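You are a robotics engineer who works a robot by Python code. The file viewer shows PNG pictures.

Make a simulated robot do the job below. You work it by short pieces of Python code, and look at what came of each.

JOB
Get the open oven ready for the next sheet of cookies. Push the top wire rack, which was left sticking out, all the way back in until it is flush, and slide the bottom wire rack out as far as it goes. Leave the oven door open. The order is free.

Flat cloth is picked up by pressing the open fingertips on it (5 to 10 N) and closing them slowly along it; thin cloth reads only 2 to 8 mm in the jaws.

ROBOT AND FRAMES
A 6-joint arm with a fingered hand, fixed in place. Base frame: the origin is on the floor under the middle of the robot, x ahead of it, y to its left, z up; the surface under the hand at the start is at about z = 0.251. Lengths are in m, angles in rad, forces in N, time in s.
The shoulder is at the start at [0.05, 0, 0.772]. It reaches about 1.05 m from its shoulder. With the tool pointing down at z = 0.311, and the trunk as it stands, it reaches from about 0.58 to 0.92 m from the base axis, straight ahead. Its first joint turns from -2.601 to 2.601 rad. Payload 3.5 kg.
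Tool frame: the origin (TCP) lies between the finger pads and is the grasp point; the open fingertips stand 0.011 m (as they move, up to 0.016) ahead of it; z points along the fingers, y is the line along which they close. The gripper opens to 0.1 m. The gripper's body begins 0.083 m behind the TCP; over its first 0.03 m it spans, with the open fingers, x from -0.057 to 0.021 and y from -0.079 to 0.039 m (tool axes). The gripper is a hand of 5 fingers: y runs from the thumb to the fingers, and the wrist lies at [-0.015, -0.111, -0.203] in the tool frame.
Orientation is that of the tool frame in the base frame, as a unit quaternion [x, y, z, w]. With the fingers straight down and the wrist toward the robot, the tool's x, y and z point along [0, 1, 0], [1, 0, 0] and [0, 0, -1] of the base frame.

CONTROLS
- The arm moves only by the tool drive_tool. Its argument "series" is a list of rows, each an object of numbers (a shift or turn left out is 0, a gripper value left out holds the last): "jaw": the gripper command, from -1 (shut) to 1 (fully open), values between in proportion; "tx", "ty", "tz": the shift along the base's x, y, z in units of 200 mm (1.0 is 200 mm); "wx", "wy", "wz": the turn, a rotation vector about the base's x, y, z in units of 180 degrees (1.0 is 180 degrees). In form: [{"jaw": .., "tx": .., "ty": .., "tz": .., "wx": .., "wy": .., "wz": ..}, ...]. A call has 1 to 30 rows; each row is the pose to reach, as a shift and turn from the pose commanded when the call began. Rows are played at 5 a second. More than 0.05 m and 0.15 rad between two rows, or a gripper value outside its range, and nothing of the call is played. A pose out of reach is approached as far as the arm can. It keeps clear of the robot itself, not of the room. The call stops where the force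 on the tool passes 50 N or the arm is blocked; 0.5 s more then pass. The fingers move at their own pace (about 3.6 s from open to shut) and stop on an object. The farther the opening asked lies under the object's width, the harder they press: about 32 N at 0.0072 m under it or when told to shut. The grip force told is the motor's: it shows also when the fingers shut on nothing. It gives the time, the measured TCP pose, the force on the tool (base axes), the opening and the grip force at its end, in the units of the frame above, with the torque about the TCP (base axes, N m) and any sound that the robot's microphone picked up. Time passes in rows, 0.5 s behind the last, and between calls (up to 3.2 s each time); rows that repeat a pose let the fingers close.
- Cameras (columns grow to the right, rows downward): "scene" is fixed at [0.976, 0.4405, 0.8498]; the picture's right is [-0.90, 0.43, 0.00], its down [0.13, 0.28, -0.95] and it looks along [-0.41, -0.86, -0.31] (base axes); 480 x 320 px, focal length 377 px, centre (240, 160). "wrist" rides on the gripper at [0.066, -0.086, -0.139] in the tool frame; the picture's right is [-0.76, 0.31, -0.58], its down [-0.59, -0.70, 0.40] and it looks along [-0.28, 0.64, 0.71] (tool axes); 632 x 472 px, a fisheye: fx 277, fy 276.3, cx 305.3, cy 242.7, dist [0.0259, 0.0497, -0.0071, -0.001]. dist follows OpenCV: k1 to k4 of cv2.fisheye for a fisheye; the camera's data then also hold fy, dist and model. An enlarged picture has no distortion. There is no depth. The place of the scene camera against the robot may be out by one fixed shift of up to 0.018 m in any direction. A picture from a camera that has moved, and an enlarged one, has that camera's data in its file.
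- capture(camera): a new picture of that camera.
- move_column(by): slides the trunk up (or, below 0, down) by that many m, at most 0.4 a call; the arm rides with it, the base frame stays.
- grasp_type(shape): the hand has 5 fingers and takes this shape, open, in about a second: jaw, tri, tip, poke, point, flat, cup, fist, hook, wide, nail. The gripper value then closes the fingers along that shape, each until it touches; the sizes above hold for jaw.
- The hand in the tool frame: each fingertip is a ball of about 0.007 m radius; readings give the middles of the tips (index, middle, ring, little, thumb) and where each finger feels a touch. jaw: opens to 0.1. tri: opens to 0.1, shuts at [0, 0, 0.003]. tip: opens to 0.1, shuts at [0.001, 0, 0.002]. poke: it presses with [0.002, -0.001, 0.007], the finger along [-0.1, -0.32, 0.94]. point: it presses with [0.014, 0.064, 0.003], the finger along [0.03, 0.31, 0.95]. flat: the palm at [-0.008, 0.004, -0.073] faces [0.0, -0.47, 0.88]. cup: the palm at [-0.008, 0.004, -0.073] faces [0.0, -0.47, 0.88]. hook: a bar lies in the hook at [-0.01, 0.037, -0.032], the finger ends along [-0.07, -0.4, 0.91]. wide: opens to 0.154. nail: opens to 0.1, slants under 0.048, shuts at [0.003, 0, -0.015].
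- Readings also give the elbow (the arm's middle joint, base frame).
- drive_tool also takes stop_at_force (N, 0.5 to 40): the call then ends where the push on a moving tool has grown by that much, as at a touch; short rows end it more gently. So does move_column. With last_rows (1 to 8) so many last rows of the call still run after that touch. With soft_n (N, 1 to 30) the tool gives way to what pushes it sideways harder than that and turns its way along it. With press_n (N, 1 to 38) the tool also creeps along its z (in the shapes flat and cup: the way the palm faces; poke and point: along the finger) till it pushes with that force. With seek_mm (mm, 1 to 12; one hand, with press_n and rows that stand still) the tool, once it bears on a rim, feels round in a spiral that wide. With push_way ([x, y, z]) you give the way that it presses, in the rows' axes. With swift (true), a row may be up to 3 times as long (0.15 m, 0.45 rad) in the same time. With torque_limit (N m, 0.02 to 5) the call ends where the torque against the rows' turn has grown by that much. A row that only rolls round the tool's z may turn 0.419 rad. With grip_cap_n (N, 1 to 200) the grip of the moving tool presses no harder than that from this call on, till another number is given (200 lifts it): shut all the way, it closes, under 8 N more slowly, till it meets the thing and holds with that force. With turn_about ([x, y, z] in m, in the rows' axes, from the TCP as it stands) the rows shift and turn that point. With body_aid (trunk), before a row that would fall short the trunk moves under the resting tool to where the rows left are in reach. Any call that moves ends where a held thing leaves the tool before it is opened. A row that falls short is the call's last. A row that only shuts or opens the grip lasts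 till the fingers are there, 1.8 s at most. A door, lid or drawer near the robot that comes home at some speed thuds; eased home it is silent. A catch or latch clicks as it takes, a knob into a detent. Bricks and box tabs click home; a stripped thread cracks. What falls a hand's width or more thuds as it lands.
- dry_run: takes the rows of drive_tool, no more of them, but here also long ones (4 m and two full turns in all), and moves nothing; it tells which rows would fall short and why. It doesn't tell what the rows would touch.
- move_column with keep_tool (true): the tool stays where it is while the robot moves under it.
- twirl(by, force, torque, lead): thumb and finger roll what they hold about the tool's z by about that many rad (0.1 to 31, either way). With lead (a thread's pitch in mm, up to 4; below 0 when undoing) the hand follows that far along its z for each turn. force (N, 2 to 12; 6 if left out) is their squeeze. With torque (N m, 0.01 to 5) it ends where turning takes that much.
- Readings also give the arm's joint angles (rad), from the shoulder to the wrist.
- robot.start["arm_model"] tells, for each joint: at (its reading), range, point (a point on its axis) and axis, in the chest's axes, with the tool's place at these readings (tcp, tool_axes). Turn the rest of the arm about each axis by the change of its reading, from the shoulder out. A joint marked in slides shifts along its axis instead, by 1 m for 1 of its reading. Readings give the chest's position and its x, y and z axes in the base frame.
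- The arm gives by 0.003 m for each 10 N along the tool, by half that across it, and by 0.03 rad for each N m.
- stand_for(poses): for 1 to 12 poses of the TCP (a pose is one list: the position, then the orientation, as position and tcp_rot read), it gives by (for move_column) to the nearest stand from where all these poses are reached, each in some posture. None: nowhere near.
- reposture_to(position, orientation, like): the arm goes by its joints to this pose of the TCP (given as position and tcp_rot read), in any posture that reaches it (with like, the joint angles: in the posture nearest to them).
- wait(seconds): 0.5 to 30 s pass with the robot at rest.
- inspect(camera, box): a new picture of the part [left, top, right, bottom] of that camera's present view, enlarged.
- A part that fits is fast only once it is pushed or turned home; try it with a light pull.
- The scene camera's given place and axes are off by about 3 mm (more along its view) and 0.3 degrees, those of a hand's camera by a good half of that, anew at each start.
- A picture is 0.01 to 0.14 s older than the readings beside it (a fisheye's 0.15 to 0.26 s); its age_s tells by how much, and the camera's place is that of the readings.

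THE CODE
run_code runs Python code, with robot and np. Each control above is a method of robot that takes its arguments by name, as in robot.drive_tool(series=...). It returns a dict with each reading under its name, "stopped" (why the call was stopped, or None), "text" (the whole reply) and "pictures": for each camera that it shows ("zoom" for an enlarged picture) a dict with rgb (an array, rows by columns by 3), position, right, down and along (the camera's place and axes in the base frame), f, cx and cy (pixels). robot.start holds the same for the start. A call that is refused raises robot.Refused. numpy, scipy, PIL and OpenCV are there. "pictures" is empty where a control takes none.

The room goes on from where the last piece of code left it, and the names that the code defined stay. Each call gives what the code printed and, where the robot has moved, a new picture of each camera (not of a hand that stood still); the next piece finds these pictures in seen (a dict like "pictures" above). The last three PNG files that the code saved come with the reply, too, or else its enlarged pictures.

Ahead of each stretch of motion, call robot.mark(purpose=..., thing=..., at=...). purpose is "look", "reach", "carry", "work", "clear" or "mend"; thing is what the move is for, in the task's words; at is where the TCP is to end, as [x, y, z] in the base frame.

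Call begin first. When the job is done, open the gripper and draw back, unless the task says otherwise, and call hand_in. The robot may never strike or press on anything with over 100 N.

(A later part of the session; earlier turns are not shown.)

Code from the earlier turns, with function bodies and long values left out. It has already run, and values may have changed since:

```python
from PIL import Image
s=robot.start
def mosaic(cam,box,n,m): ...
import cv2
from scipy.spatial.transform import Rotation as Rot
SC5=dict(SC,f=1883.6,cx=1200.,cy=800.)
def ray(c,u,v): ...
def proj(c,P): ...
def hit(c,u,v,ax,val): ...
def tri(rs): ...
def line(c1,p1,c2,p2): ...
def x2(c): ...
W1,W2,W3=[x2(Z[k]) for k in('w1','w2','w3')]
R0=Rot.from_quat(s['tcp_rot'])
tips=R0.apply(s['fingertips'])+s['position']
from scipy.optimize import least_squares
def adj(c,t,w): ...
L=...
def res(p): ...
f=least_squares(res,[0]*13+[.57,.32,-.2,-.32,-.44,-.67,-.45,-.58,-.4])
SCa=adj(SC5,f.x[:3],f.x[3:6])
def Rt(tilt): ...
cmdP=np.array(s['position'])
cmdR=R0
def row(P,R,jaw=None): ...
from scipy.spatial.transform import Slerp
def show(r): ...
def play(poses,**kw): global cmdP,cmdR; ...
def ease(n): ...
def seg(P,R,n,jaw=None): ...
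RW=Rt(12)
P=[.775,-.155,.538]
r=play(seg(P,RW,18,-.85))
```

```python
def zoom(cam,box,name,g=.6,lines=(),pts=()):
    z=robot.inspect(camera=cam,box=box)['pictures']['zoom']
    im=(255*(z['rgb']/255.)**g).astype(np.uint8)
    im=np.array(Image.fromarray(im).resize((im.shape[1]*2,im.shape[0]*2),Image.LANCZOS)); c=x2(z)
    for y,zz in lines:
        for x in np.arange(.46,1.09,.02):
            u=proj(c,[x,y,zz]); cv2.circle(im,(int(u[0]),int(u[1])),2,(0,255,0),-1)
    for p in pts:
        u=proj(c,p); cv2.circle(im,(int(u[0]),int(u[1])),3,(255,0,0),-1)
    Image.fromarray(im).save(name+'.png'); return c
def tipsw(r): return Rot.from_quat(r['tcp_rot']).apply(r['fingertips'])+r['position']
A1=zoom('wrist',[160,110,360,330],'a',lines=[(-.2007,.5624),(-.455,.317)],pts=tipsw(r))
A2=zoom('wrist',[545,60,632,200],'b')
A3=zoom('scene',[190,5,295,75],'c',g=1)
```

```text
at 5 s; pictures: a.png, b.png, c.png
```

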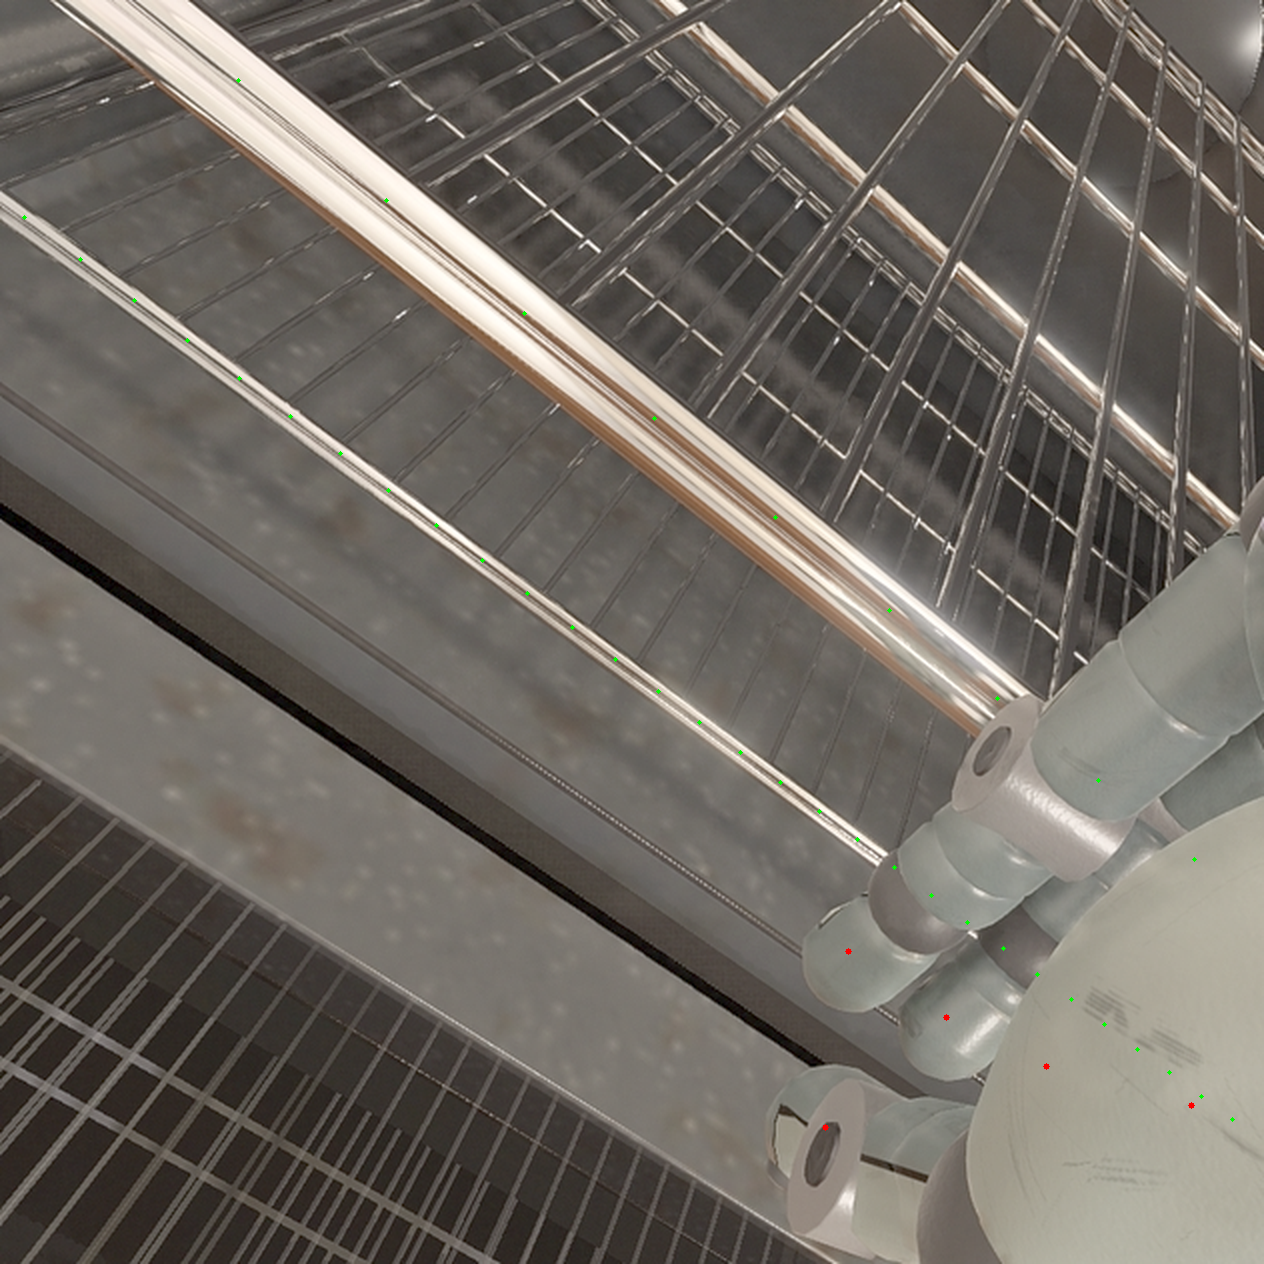

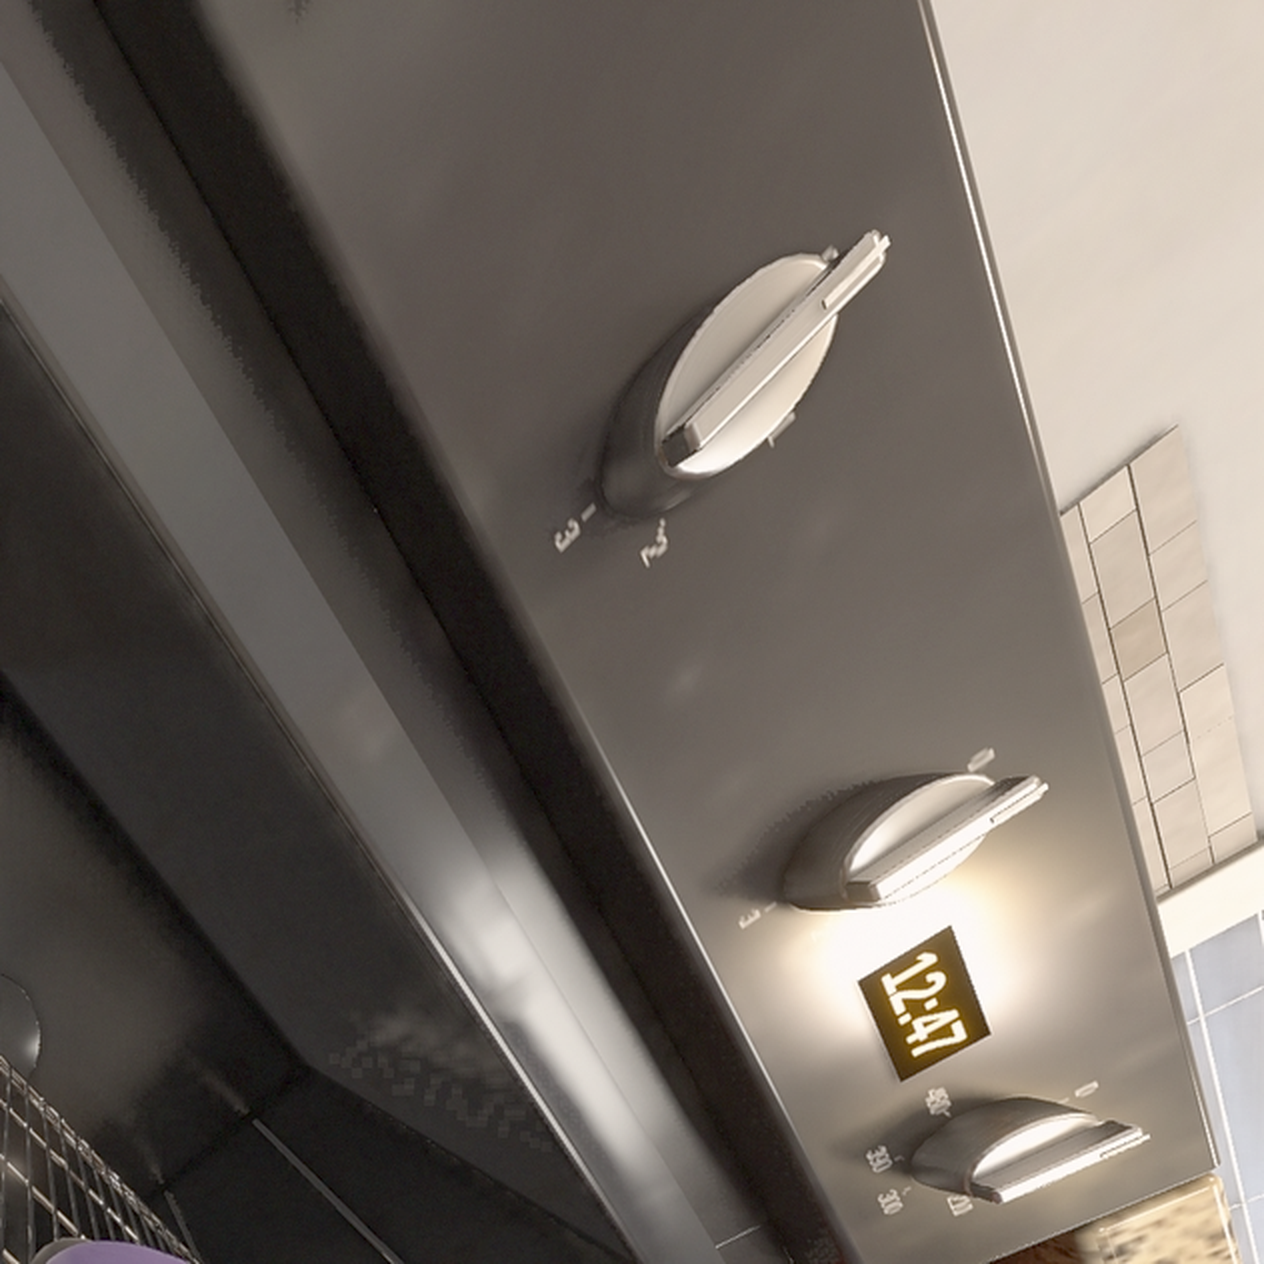

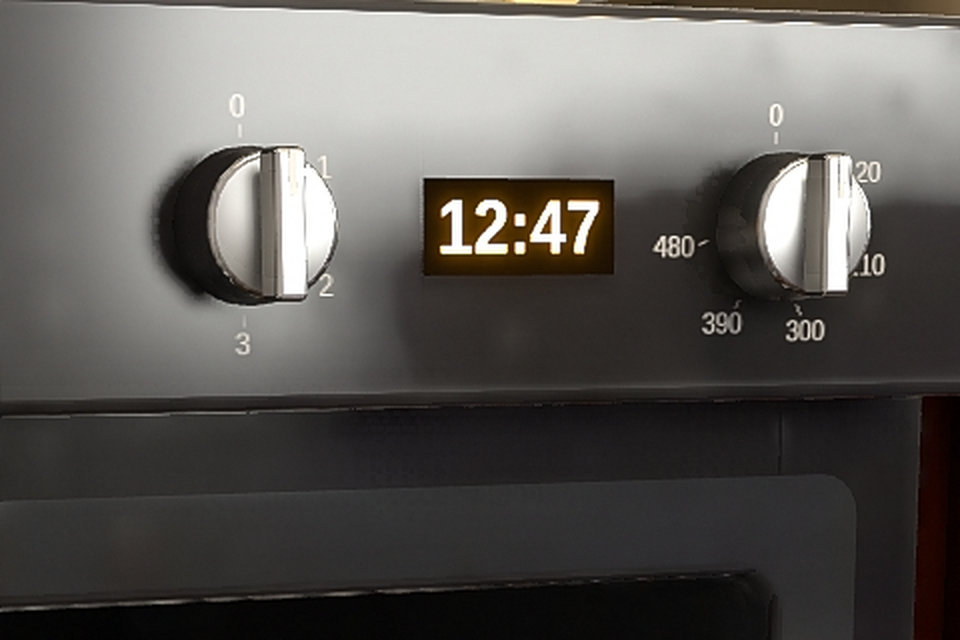

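```python
A3a=adj(A3,f.x[:3],f.x[3:6])
for a,b in [((423,179),(951,926)),((614,181),(990,1034)),((614,273),(902,1080)),((424,276),(859,982))]:
    print(tri([ray(A3a,*a),ray(A2,*b)]))
print('knob',tri([ray(A3a,305,298),ray(A2,878,902)]))
print('sill',line(SCa,[(200,1484),(1330,1192)],A1,[(0,386),(800,948)]), line(A1,[(0,386),(800,948)],W1,[(211,680),(106,1250)]))
print('bf',line(A1,[(100,277),(870,853)],W1,[(365,350),(219,1250)]))
print('wires',[hit(A1,*q,2,.319)[0].round(4) for q in [(178,317),(235,357),(291,398),(345,435),(399,472),(451,511),(502,548),(552,583),(599,617),(646,651),(691,684),(735,715),(779,745),(821,776),(861,806),(902,835)]])
print('wrist at end',np.array([.775,-.435,.538])+RW.apply([-.015,-.111,-.203]))
```

```text
(array([ 0.5698, -0.4024,  0.8671]), [np.float64(0.0010436890050500105), np.float64(0.001043689005050139)])
(array([ 0.5153, -0.4027,  0.8671]), [np.float64(0.000611562402318684), np.float64(0.0006115624023186621)])
(array([ 0.5151, -0.4031,  0.8445]), [np.float64(0.00040252535442257434), np.float64(0.0004025253544225824)])
(array([ 0.57  , -0.4018,  0.8437]), [np.float64(0.0010347884737314328), np.float64(0.001034788473731501)])
knob (array([ 0.6154, -0.3732,  0.8387]), [np.float64(0.0009862891646235385), np.float64(0.0009862891646234904)])
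sill [[ 1.0699 -0.4414  0.2604]
 [ 0.4555 -0.4475  0.2566]] [[ 0.9848 -0.3581  0.3432]
 [ 0.6718 -0.4247  0.2784]]
bf [[ 1.0209 -0.4752  0.2995]
 [ 0.662  -0.4801  0.2947]]
wires [np.float64(0.9873), np.float64(0.9662), np.float64(0.9443), np.float64(0.9233), np.float64(0.9017), np.float64(0.8795), np.float64(0.8574), np.float64(0.8355), np.float64(0.8141), np.float64(0.7921), np.float64(0.7705), np.float64(0.749), np.float64(0.7272), np.float64(0.7054), np.float64(0.6841), np.float64(0.662)]
wrist at end [ 0.76   -0.2842  0.7135]
at 5 s; pictures: none, as the robot has not moved
```

```python
robot.mark(purpose='work',thing='top wire rack',at=[.775,-.436,.538])
r=play(seg([.775,-.405,.538],RW,20))
if not r['stopped'] and np.linalg.norm(r['force'])<20:
    r=play([([.775,-.405-.004*i,.538],RW) for i in range(1,14)],stop_at_force=12)
```

```text
time_s: 9.0
position: [0.7737, -0.4062, 0.5404]
tcp_rot: [0.994, -0.001, 0.001, 0.106]
force: [-1.3, 1.6, 1.9]
ft_torque: [-0.06, 0.02, -0.01]
gripper_width: 0.007
grasp_force: 0.1
shape: jaw
fingertips: [[0.0062, 0.0105, 0.0039], [-0.0109, 0.0113, 0.0041], [-0.0267, 0.0123, 0.0011], [-0.0433, 0.013, -0.0105], [0.0002, -0.0129, 0.0031]]
touch: [-, [-0.0114, 0.0352, -0.0159], -, -, -]
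joint angles: [0.344, 1.496, 0.0, 0.274, -0.845, -1.262, 1.4]
elbow: [0.6639, -0.2194, 0.7231]
joints allow a turn about the tool's z of: [0.524, -2.443]
trunk travel left (down, up): [-0.267, 0.443]
chest position: [0.0006, 0.0006, 0.771]
chest axes: [[1.0, 0.0, -0.0009], [0.0, 1.0, -0.0001], [0.0009, 0.0001, 1.0]]
time_s: 11.8
position: [0.7738, -0.4366, 0.5423]
tcp_rot: [0.994, -0.003, 0.0, 0.113]
force: [-0.2, 12.9, 3.6]
ft_torque: [-0.33, 0.02, -0.14]
gripper_width: 0.006
grasp_force: 0.1
shape: jaw
fingertips: [[0.0062, 0.0105, 0.0039], [-0.011, 0.0068, 0.0017], [-0.0268, 0.0127, -0.0002], [-0.0433, 0.013, -0.0105], [0.0002, -0.0129, 0.0031]]
touch: [-, [-0.0105, 0.0312, -0.0147], -, -, -]
joint angles: [0.379, 1.497, 0.0, 0.286, -0.853, -1.239, 1.382]
elbow: [0.6644, -0.2464, 0.7206]
joints allow a turn about the tool's z of: [0.349, -2.269]
trunk travel left (down, up): [-0.267, 0.443]
chest position: [0.0006, 0.0011, 0.771]
chest axes: [[1.0, 0.0002, -0.0008], [-0.0002, 1.0, -0.0008], [0.0008, 0.0008, 1.0]]
stopped in row 11: the force on the tool changed by as much as was asked; the commanded pose now lies on the row's line, as far along as the tool got
at 12 s; pictures: scene, wrist
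```

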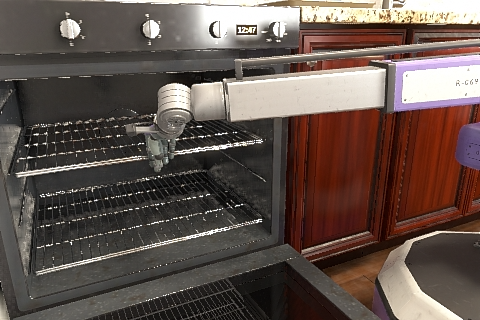

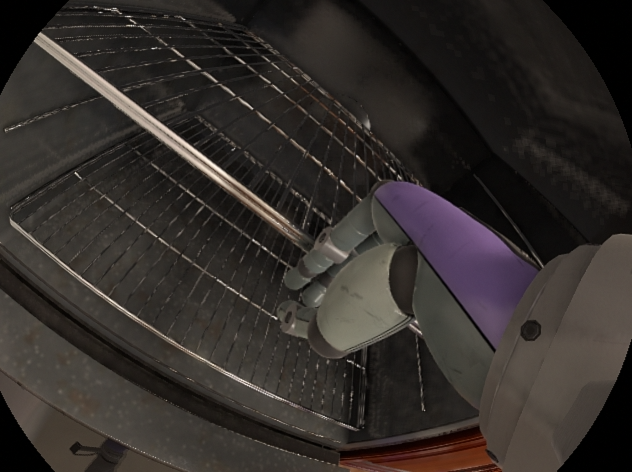

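```python
B1=zoom('wrist',[120,280,340,450],'a',lines=[(-.455,.317)],pts=tipsw(r))
M1,_=mosaic('scene',[0,64,288,320],3,4)
Image.fromarray(M1).save('b.png')
B2=zoom('wrist',[0,110,130,290],'c')
```

```text
at 12 s; pictures: a.png, b.png, c.png
```

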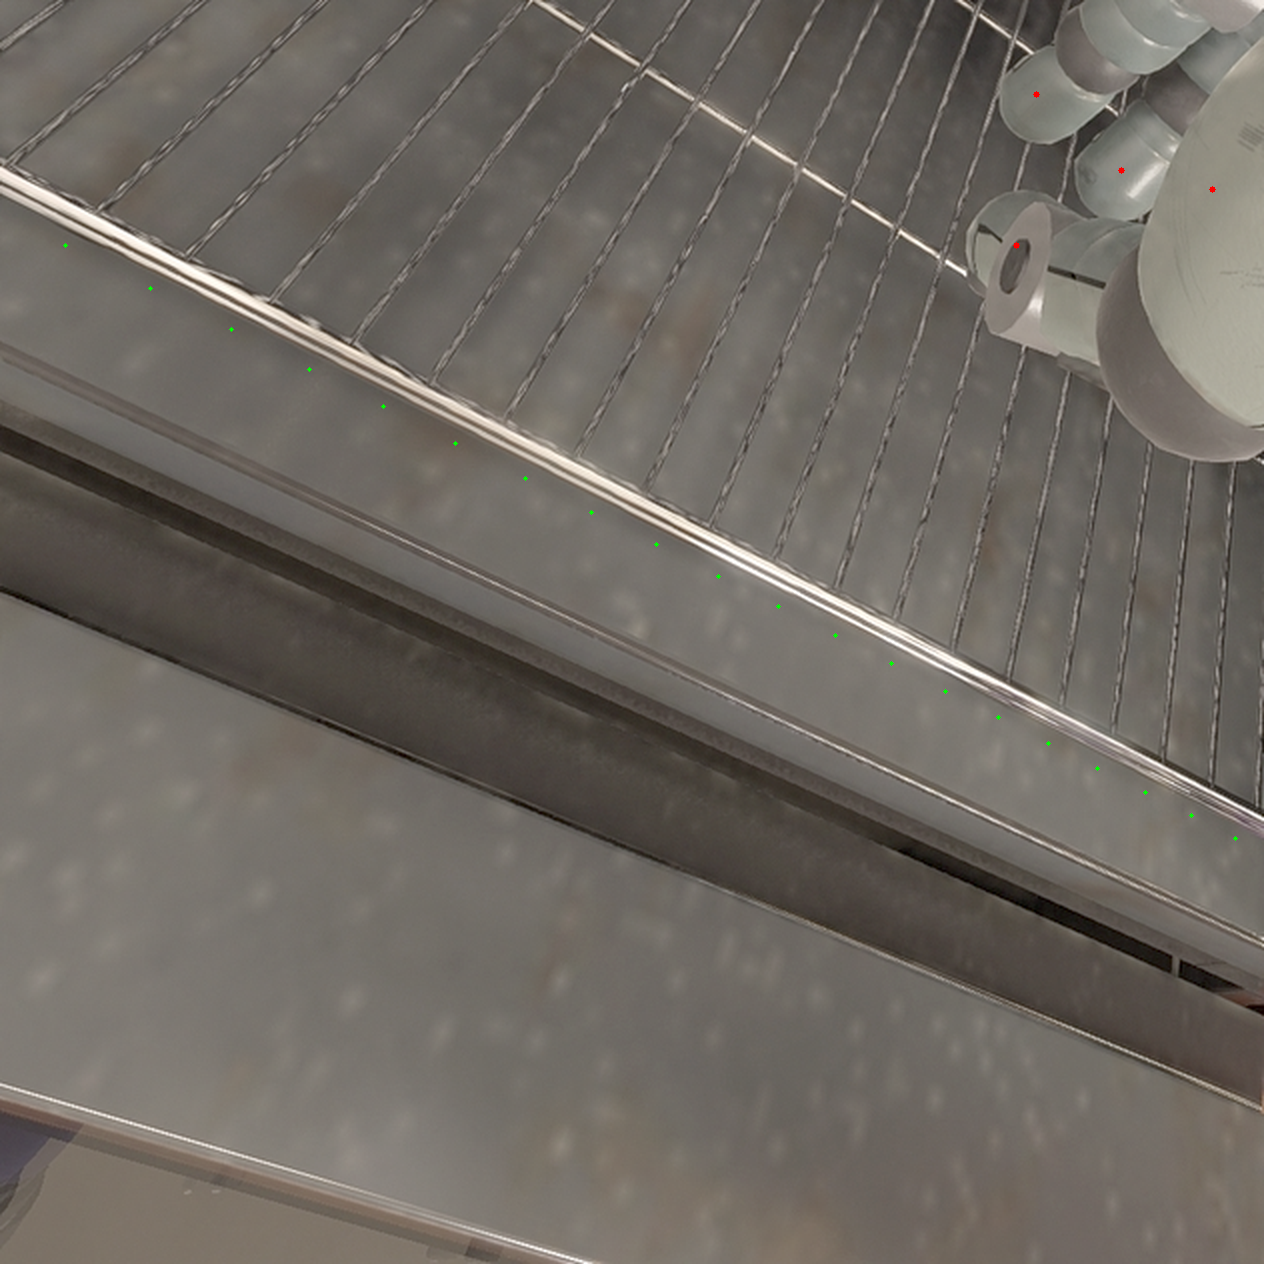

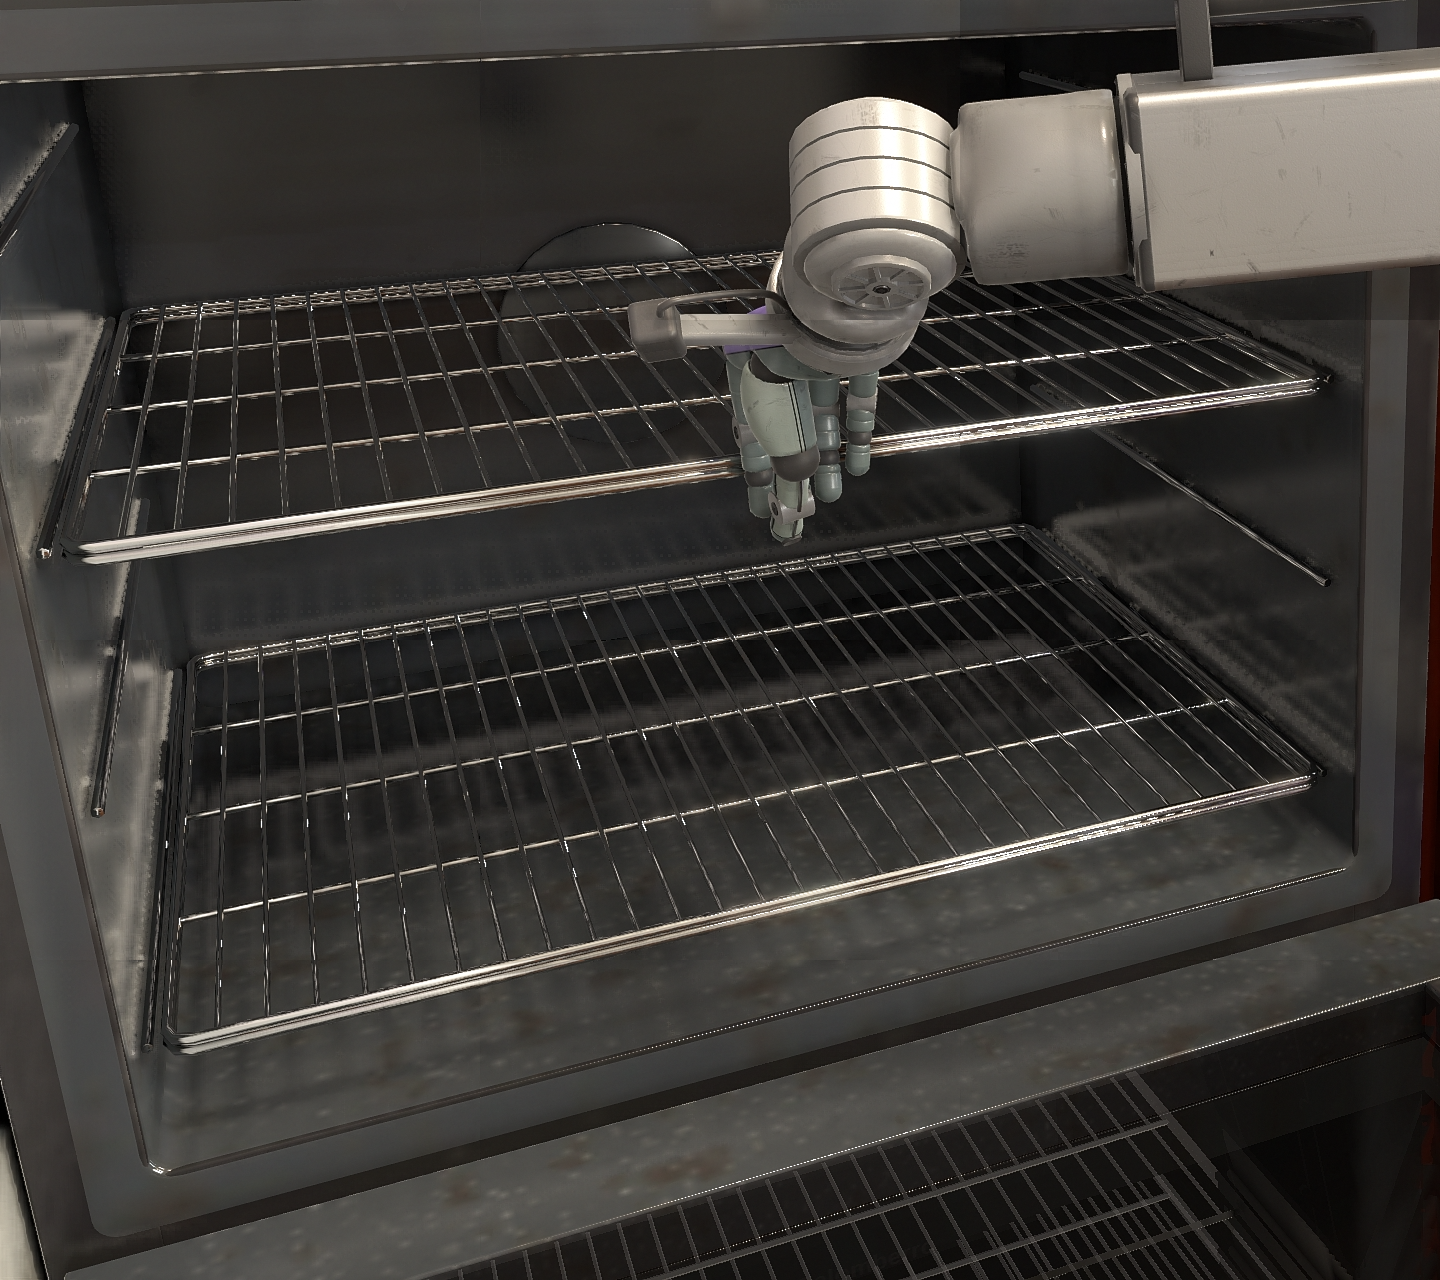

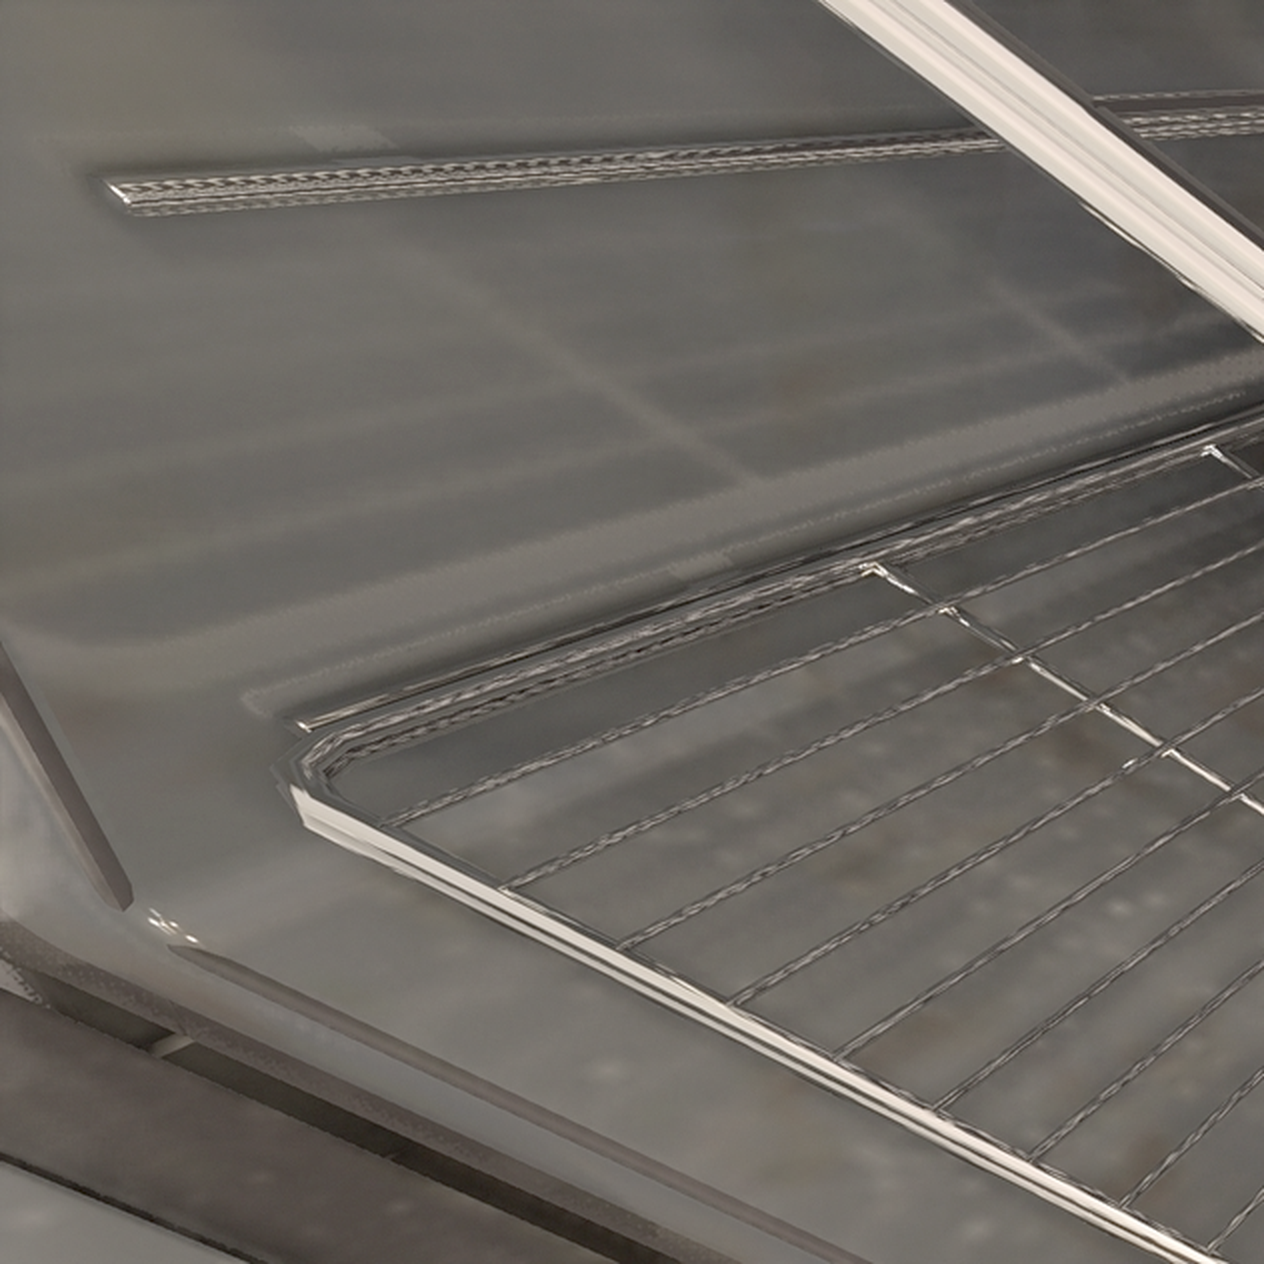

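```python
bf=line(B1,[(100,229),(600,483),(1100,738)],A1,[(100,277),(870,853)]);print('bf',bf)
print('sill',line(B1,[(0,353),(1260,940)],A1,[(0,386),(800,948)]))
print('door',line(B1,[(0,590),(1260,1110)],A1,[(0,517),(810,1064)]))
zb=bf[1,2]
print([hit(B1,*q,2,zb+.003)[0].round(4) for q in [(13,163),(102,209),(189,255),(272,300),(354,341),(434,381),(509,420),(580,456),(649,490),(713,526),(778,557),(839,587),(897,617),(955,648)]])
print([hit(A1,*q,2,zb+.003)[0].round(4) for q in [(178,317),(235,357),(291,398),(345,435),(399,472),(451,511),(502,548),(552,583),(599,617),(646,651),(691,684),(735,715),(779,745),(821,776),(861,806),(902,835)]])
print('top now',hit(SCa,100,873,2,.5624),hit(SCa,1310,705,2,.5624))
print(hit(SCa,100,873,1,-.472),hit(SCa,1310,705,1,-.47),hit(SCa,200,1361,1,-.472),hit(SCa,1290,1105,1,-.47))
for X in(.732,.754):
  for t in(8,12,20):
    R=Rt(t)
    print(X,t,robot.dry_run(series=[row(p,R) for p in [(X,-.38,.52),(X,-.47,.35),(X,-.47,.295),(X,-.08,.295)]])['text'].split('\n')[0], np.array([X,-.47,.3])+R.apply([-.015,-.111,-.203]))
```

```text
bf [[ 0.8991 -0.4658  0.307 ]
 [ 0.759  -0.4671  0.3056]
 [ 0.5709 -0.4685  0.3041]]
sill [[ 0.9035 -0.4508  0.2517]
 [ 0.4427 -0.4534  0.2508]]
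door [[ 0.8658 -0.4089  0.2415]
 [ 0.4306 -0.4096  0.2417]]
[np.float64(0.9234), np.float64(0.9019), np.float64(0.8798), np.float64(0.8577), np.float64(0.8354), np.float64(0.8127), np.float64(0.7902), np.float64(0.7682), np.float64(0.7461), np.float64(0.7243), np.float64(0.7019), np.float64(0.6799), np.float64(0.6581), np.float64(0.6354)]
[np.float64(0.9918), np.float64(0.9701), np.float64(0.9475), np.float64(0.9259), np.float64(0.9037), np.float64(0.8807), np.float64(0.858), np.float64(0.8354), np.float64(0.8133), np.float64(0.7907), np.float64(0.7684), np.float64(0.7463), np.float64(0.7237), np.float64(0.7013), np.float64(0.6794), np.float64(0.6566)]
top now [ 1.0623 -0.4533  0.5624] [ 0.4676 -0.4587  0.5624]
[ 1.0644 -0.472   0.5565] [ 0.4613 -0.47    0.5589] [ 1.0633 -0.472   0.307 ] [ 0.4716 -0.47    0.3087]
0.732 8 every row is in reach [ 0.717  -0.3318  0.4856]
0.732 12 every row is in reach [ 0.717  -0.3192  0.4755]
0.732 20 every row is in reach [ 0.717  -0.2963  0.4528]
0.754 8 would fall short: row 3 (row 3: joint 3 at its end (1 is at the shoulder); short by 0.008 m and 0.0 rad; another posture of the arm reaches the last pose; with body_aid the robot looks for a place from which the rows are in reach) [ 0.739  -0.3318  0.4856]
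0.754 12 every row is in reach [ 0.739  -0.3192  0.4755]
0.754 20 every row is in reach [ 0.739  -0.2963  0.4528]
at 12 s; pictures: scene, wrist
```

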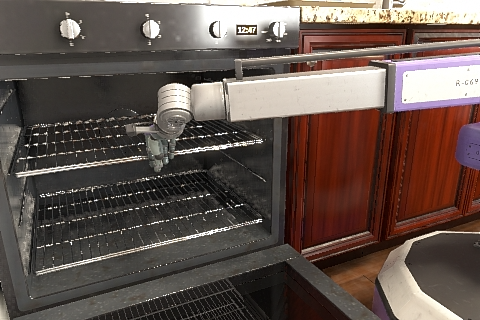

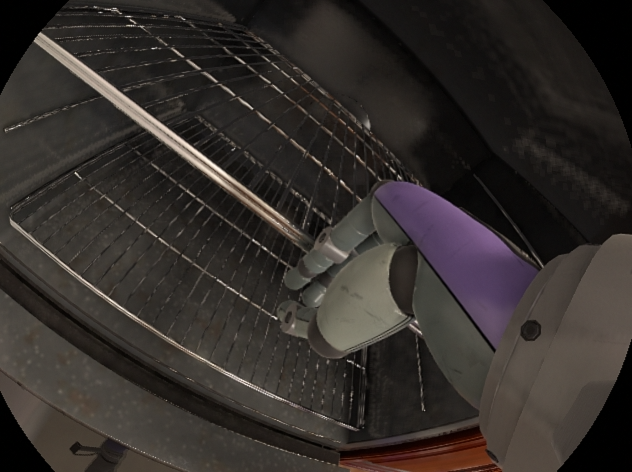

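```python
cmdP=np.array([.775,-.4366,.538]); cmdR=RW
RB=Rt(15)
P=np.array([.768,-.39,.495])
robot.mark(purpose='clear',thing='top wire rack',at=P.tolist())
p0=cmdP.copy(); c=np.array([.775,-.39,.538])
r=play([((1-t)**2*p0+2*t*(1-t)*c+t*t*P,RW) for t in ease(6)])
P=[.753,-.468,.338]
robot.mark(purpose='reach',thing='bottom wire rack',at=P)
r=robot.grasp_type(shape='tip'); show(r)
if not r['stopped']:
    r=play(seg(P,RB,13,-.4))
```

```text
time_s: 13.4
position: [0.7669, -0.3933, 0.497]
tcp_rot: [0.995, 0.001, -0.001, 0.103]
force: [0.2, 0.4, 0.5]
ft_torque: [0.03, -0.02, -0.03]
gripper_width: 0.0069
grasp_force: 0.0
shape: jaw
fingertips: [[0.0062, 0.0105, 0.0039], [-0.0113, 0.0116, 0.0034], [-0.0268, 0.0127, -0.0002], [-0.0433, 0.013, -0.0105], [0.0002, -0.0129, 0.0031]]
joint angles: [0.332, 1.44, 0.0, 0.269, -0.855, -1.232, 1.449]
elbow: [0.6545, -0.2093, 0.6849]
joints allow a turn about the tool's z of: [0.524, -2.618]
trunk travel left (down, up): [-0.267, 0.443]
chest position: [0.0007, 0.0005, 0.771]
chest axes: [[1.0, 0.0, -0.0011], [0.0, 1.0, 0.0], [0.0011, 0.0, 1.0]]
time_s: 14.3
position: [0.7679, -0.3925, 0.4956]
tcp_rot: [0.995, 0.001, -0.001, 0.103]
force: [0.0, 0.7, -0.4]
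ft_torque: [0.0, 0.02, -0.02]
gripper_width: 0.0996
grasp_force: 0.1
shape: tip
fingertips: [[0.0017, 0.0554, -0.0003], [-0.0081, -0.0117, -0.0298], [-0.0235, -0.0154, -0.036], [-0.0336, -0.0153, -0.0431], [0.0001, -0.058, 0.0022]]
joint angles: [0.332, 1.44, 0.0, 0.269, -0.855, -1.234, 1.449]
elbow: [0.6545, -0.2093, 0.6849]
trunk travel left (down, up): [-0.267, 0.443]
chest position: [0.0007, 0.0005, 0.771]
chest axes: [[1.0, 0.0, -0.001], [0.0, 1.0, 0.0], [0.001, 0.0, 1.0]]
time_s: 17.4
position: [0.7514, -0.4718, 0.3394]
tcp_rot: [0.991, 0.0, 0.0, 0.13]
force: [0.4, 0.6, -0.8]
ft_torque: [0.01, -0.01, 0.0]
gripper_width: 0.027
grasp_force: 0.0
shape: tip
fingertips: [[0.0007, 0.0208, 0.0037], [-0.009, -0.0113, -0.0313], [-0.0235, -0.0169, -0.0415], [-0.033, -0.0154, -0.0487], [-0.0004, -0.0229, 0.0026]]
joint angles: [0.428, 1.234, 0.0, 0.318, -0.984, -1.03, 1.592]
elbow: [0.6506, -0.2727, 0.5407]
joints allow a turn about the tool's z of: [0.175, -1.047]
trunk travel left (down, up): [-0.267, 0.443]
chest position: [0.0004, 0.0002, 0.7711]
chest axes: [[1.0, 0.0, -0.001], [0.0, 1.0, 0.0002], [0.001, -0.0002, 1.0]]
at 17 s; pictures: scene, wrist
```

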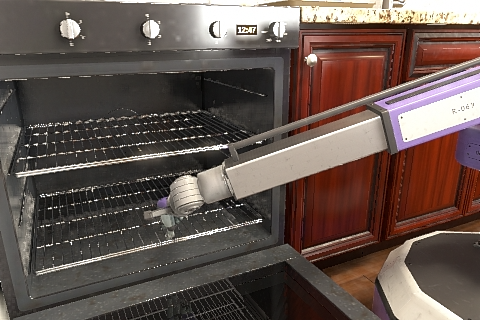

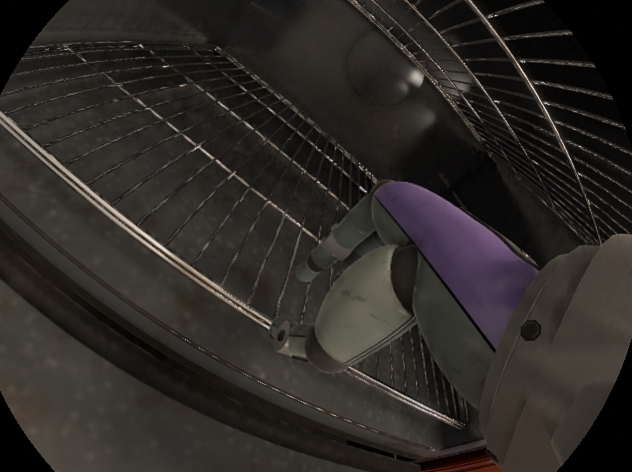

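```python
print(tipsw(r))
pts=list(tipsw(r)[[0,4]])+[[x,y,.309] for x in(.8127,.7903,.7683,.7462,.724) for y in(-.48,-.5,-.52)]
C1=zoom('wrist',[190,220,350,380],'a',lines=[(-.467,.3056)],pts=pts)
print(C1['position'], np.array(r['position'])+Rot.from_quat(r['tcp_rot']).apply(R0.inv().apply(W1['position']-s['position'])))
```

```text
[[ 0.7521 -0.4929  0.3412]
 [ 0.7424 -0.4528  0.3667]
 [ 0.7279 -0.4448  0.3751]
 [ 0.7184 -0.4444  0.3825]
 [ 0.751  -0.4503  0.331 ]]
[ 0.8163 -0.3527  0.4515] [ 0.8175 -0.3514  0.4524]
at 17 s; pictures: a.png
```

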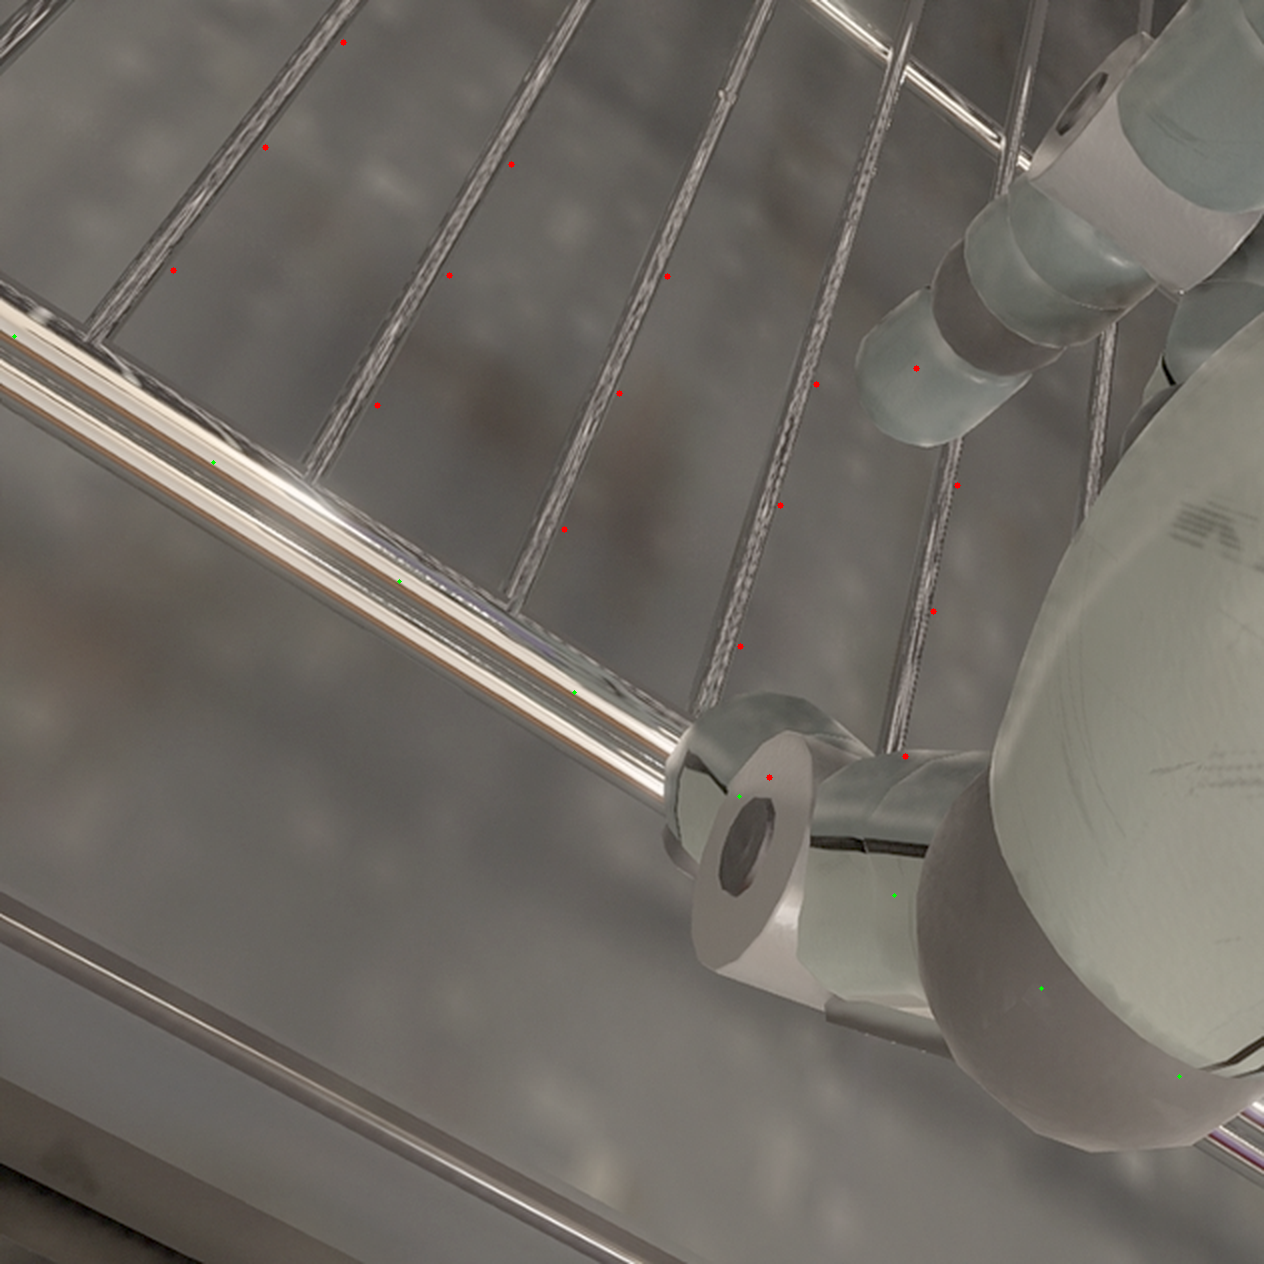

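```python
cmdP=np.array([.7517,-.4718,.3388])
P=np.array([.736,-.4683,.300])
robot.mark(purpose='reach',thing='bottom wire rack',at=P.tolist())
poses=[([.748,-.471,.336],RB),([.744,-.470,.333],RB),([.7405,-.469,.330],RB),([.7375,-.4685,.326],RB)]+[([.736,-.4683,z],RB) for z in np.linspace(.3215,.300,6)]
r=play(poses,stop_at_force=6)
print(tipsw(r))
C2=zoom('wrist',[220,220,360,360],'a',lines=[(-.467,.3056)],pts=tipsw(r)[[0,4]])
```

```text
time_s: 19.7
position: [0.7385, -0.4678, 0.3165]
tcp_rot: [0.991, 0.0, 0.0, 0.131]
force: [-0.4, 0.4, 1.2]
ft_torque: [-0.06, -0.01, -0.01]
gripper_width: 0.027
grasp_force: 0.0
shape: tip
fingertips: [[0.0001, 0.0221, 0.004], [-0.009, -0.0113, -0.0313], [-0.0235, -0.0169, -0.0415], [-0.033, -0.0154, -0.0487], [-0.0004, -0.0229, 0.0026]]
touch: [[0.0, 0.0199, 0.0091], -, -, -, -]
joint angles: [0.428, 1.199, 0.0, 0.312, -1.005, -1.011, 1.627]
elbow: [0.6371, -0.2695, 0.5186]
joints allow a turn about the tool's z of: [0.175, -0.873]
trunk travel left (down, up): [-0.267, 0.443]
chest position: [0.0002, 0.0003, 0.771]
chest axes: [[1.0, -0.0001, -0.0008], [0.0001, 1.0, 0.0], [0.0008, 0.0, 1.0]]
stopped in row 9: the force on the tool changed by as much as was asked; the commanded pose now lies on the row's line, as far along as the tool got
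[[ 0.7386 -0.4902  0.3184]
 [ 0.7295 -0.4488  0.3438]
 [ 0.715  -0.4407  0.3522]
 [ 0.7055 -0.4403  0.3595]
 [ 0.7381 -0.4464  0.308 ]]
at 20 s; pictures: scene, wrist, a.png
```

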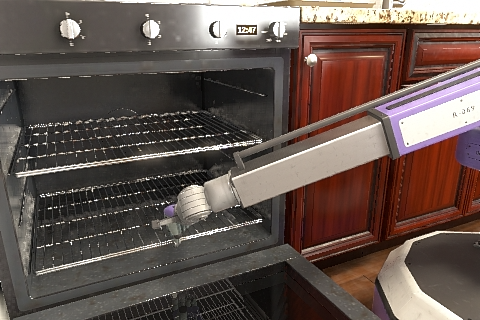

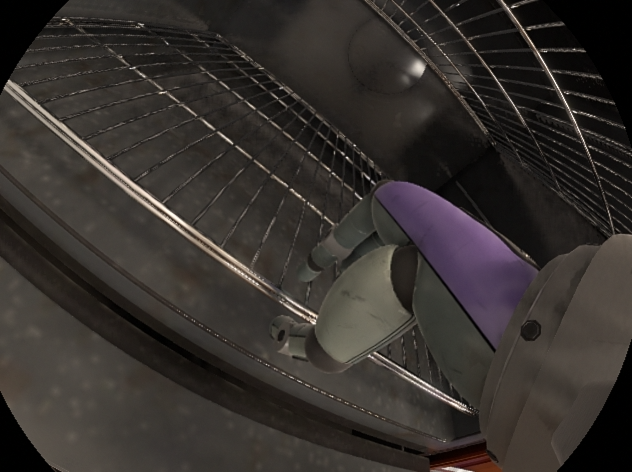

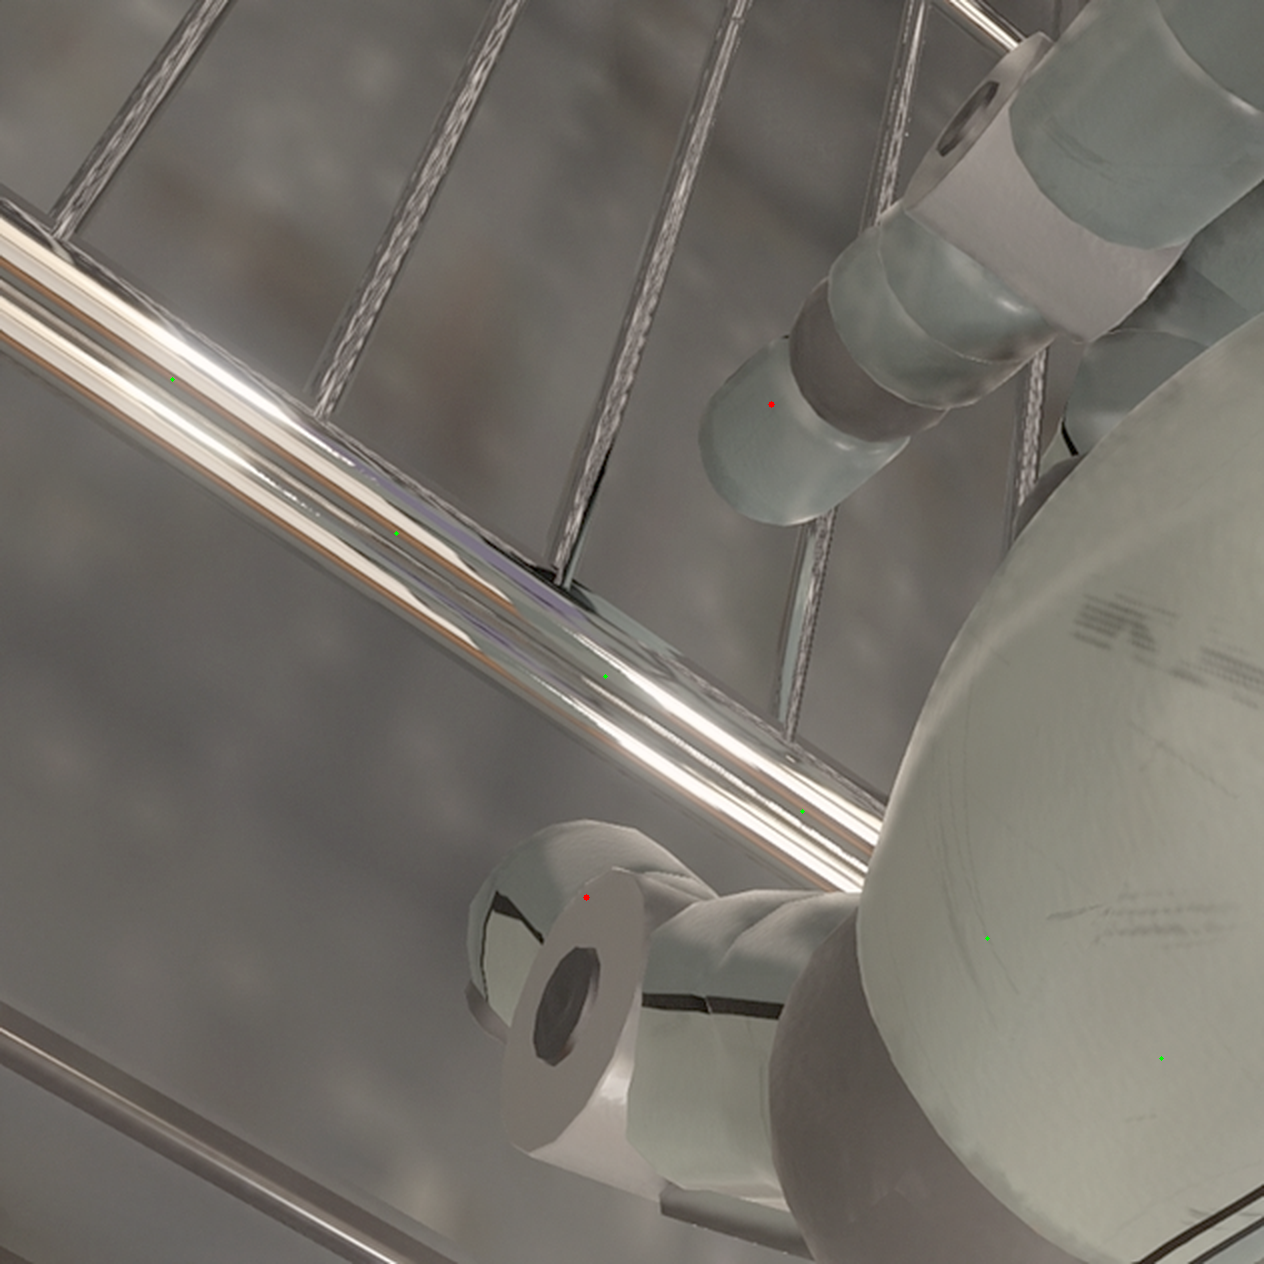

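```python
cmdR=RB
robot.mark(purpose='reach',thing='bottom wire rack',at=[.7385,-.480,.3075])
p0=cmdP.copy(); P=np.array([.7385,-.464,.319])
poses=[(p0+(P-p0)*np.array([t,t,min(1,3*t)]),Rt(15+20*t),-.25) for t in ease(6)]
r=play(poses)
if not r['stopped']:
    r=robot.move_column(by=-.11,keep_tool=True); show(r)
    cmdP=np.array(r['position'])
    print(robot.dry_run(series=[row(p,Rt(55)) for p in [(.7385,-.48,.3075),(.7385,-.3,.3075),(.7385,-.05,.3075),(.7385,.02,.3075),(.7385,.03,.4)]])['text'])
```

```text
time_s: 21.4
position: [0.7362, -0.464, 0.317]
tcp_rot: [0.954, 0.001, 0.002, 0.299]
force: [-0.6, 0.6, 0.6]
ft_torque: [-0.01, 0.0, 0.0]
gripper_width: 0.0349
grasp_force: 0.0
shape: tip
fingertips: [[0.0004, 0.0267, 0.0034], [-0.009, -0.0113, -0.0313], [-0.0235, -0.0169, -0.0415], [-0.033, -0.0154, -0.0487], [-0.0001, -0.0258, 0.0026]]
joint angles: [0.367, 1.115, 0.0, 0.318, -1.428, -1.11, 1.936]
elbow: [0.6348, -0.2252, 0.4643]
joints allow a turn about the tool's z of: [0.175, -1.047]
trunk travel left (down, up): [-0.267, 0.443]
chest position: [0.0004, 0.0003, 0.7711]
chest axes: [[1.0, 0.0, -0.001], [0.0, 1.0, 0.0001], [0.001, -0.0001, 1.0]]
time_s: 23.8
position: [0.7365, -0.4635, 0.3175]
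tcp_rot: [0.954, 0.0, 0.002, 0.299]
force: [-0.5, -0.8, 0.4]
ft_torque: [-0.02, -0.05, 0.0]
gripper_width: 0.0349
grasp_force: 0.0
shape: tip
fingertips: [[0.0004, 0.0267, 0.0034], [-0.009, -0.0113, -0.0313], [-0.0235, -0.0169, -0.0415], [-0.033, -0.0154, -0.0487], [-0.0001, -0.0258, 0.0026]]
joint angles: [0.365, 1.244, 0.0, 0.278, -1.367, -1.133, 1.796]
elbow: [0.631, -0.2218, 0.456]
trunk travel left (down, up): [-0.157, 0.553]
chest position: [0.0003, -0.0004, 0.6645]
chest axes: [[1.0, 0.0, -0.001], [0.0, 1.0, 0.0001], [0.001, -0.0001, 1.0]]
every row is in reach
fingertips at the last pose, as now bent (base frame): [[0.738, 0.011, 0.419], [0.729, 0.063, 0.408], [0.715, 0.073, 0.41], [0.705, 0.079, 0.415], [0.738, 0.042, 0.377]]
at 24 s; pictures: scene, wrist
```

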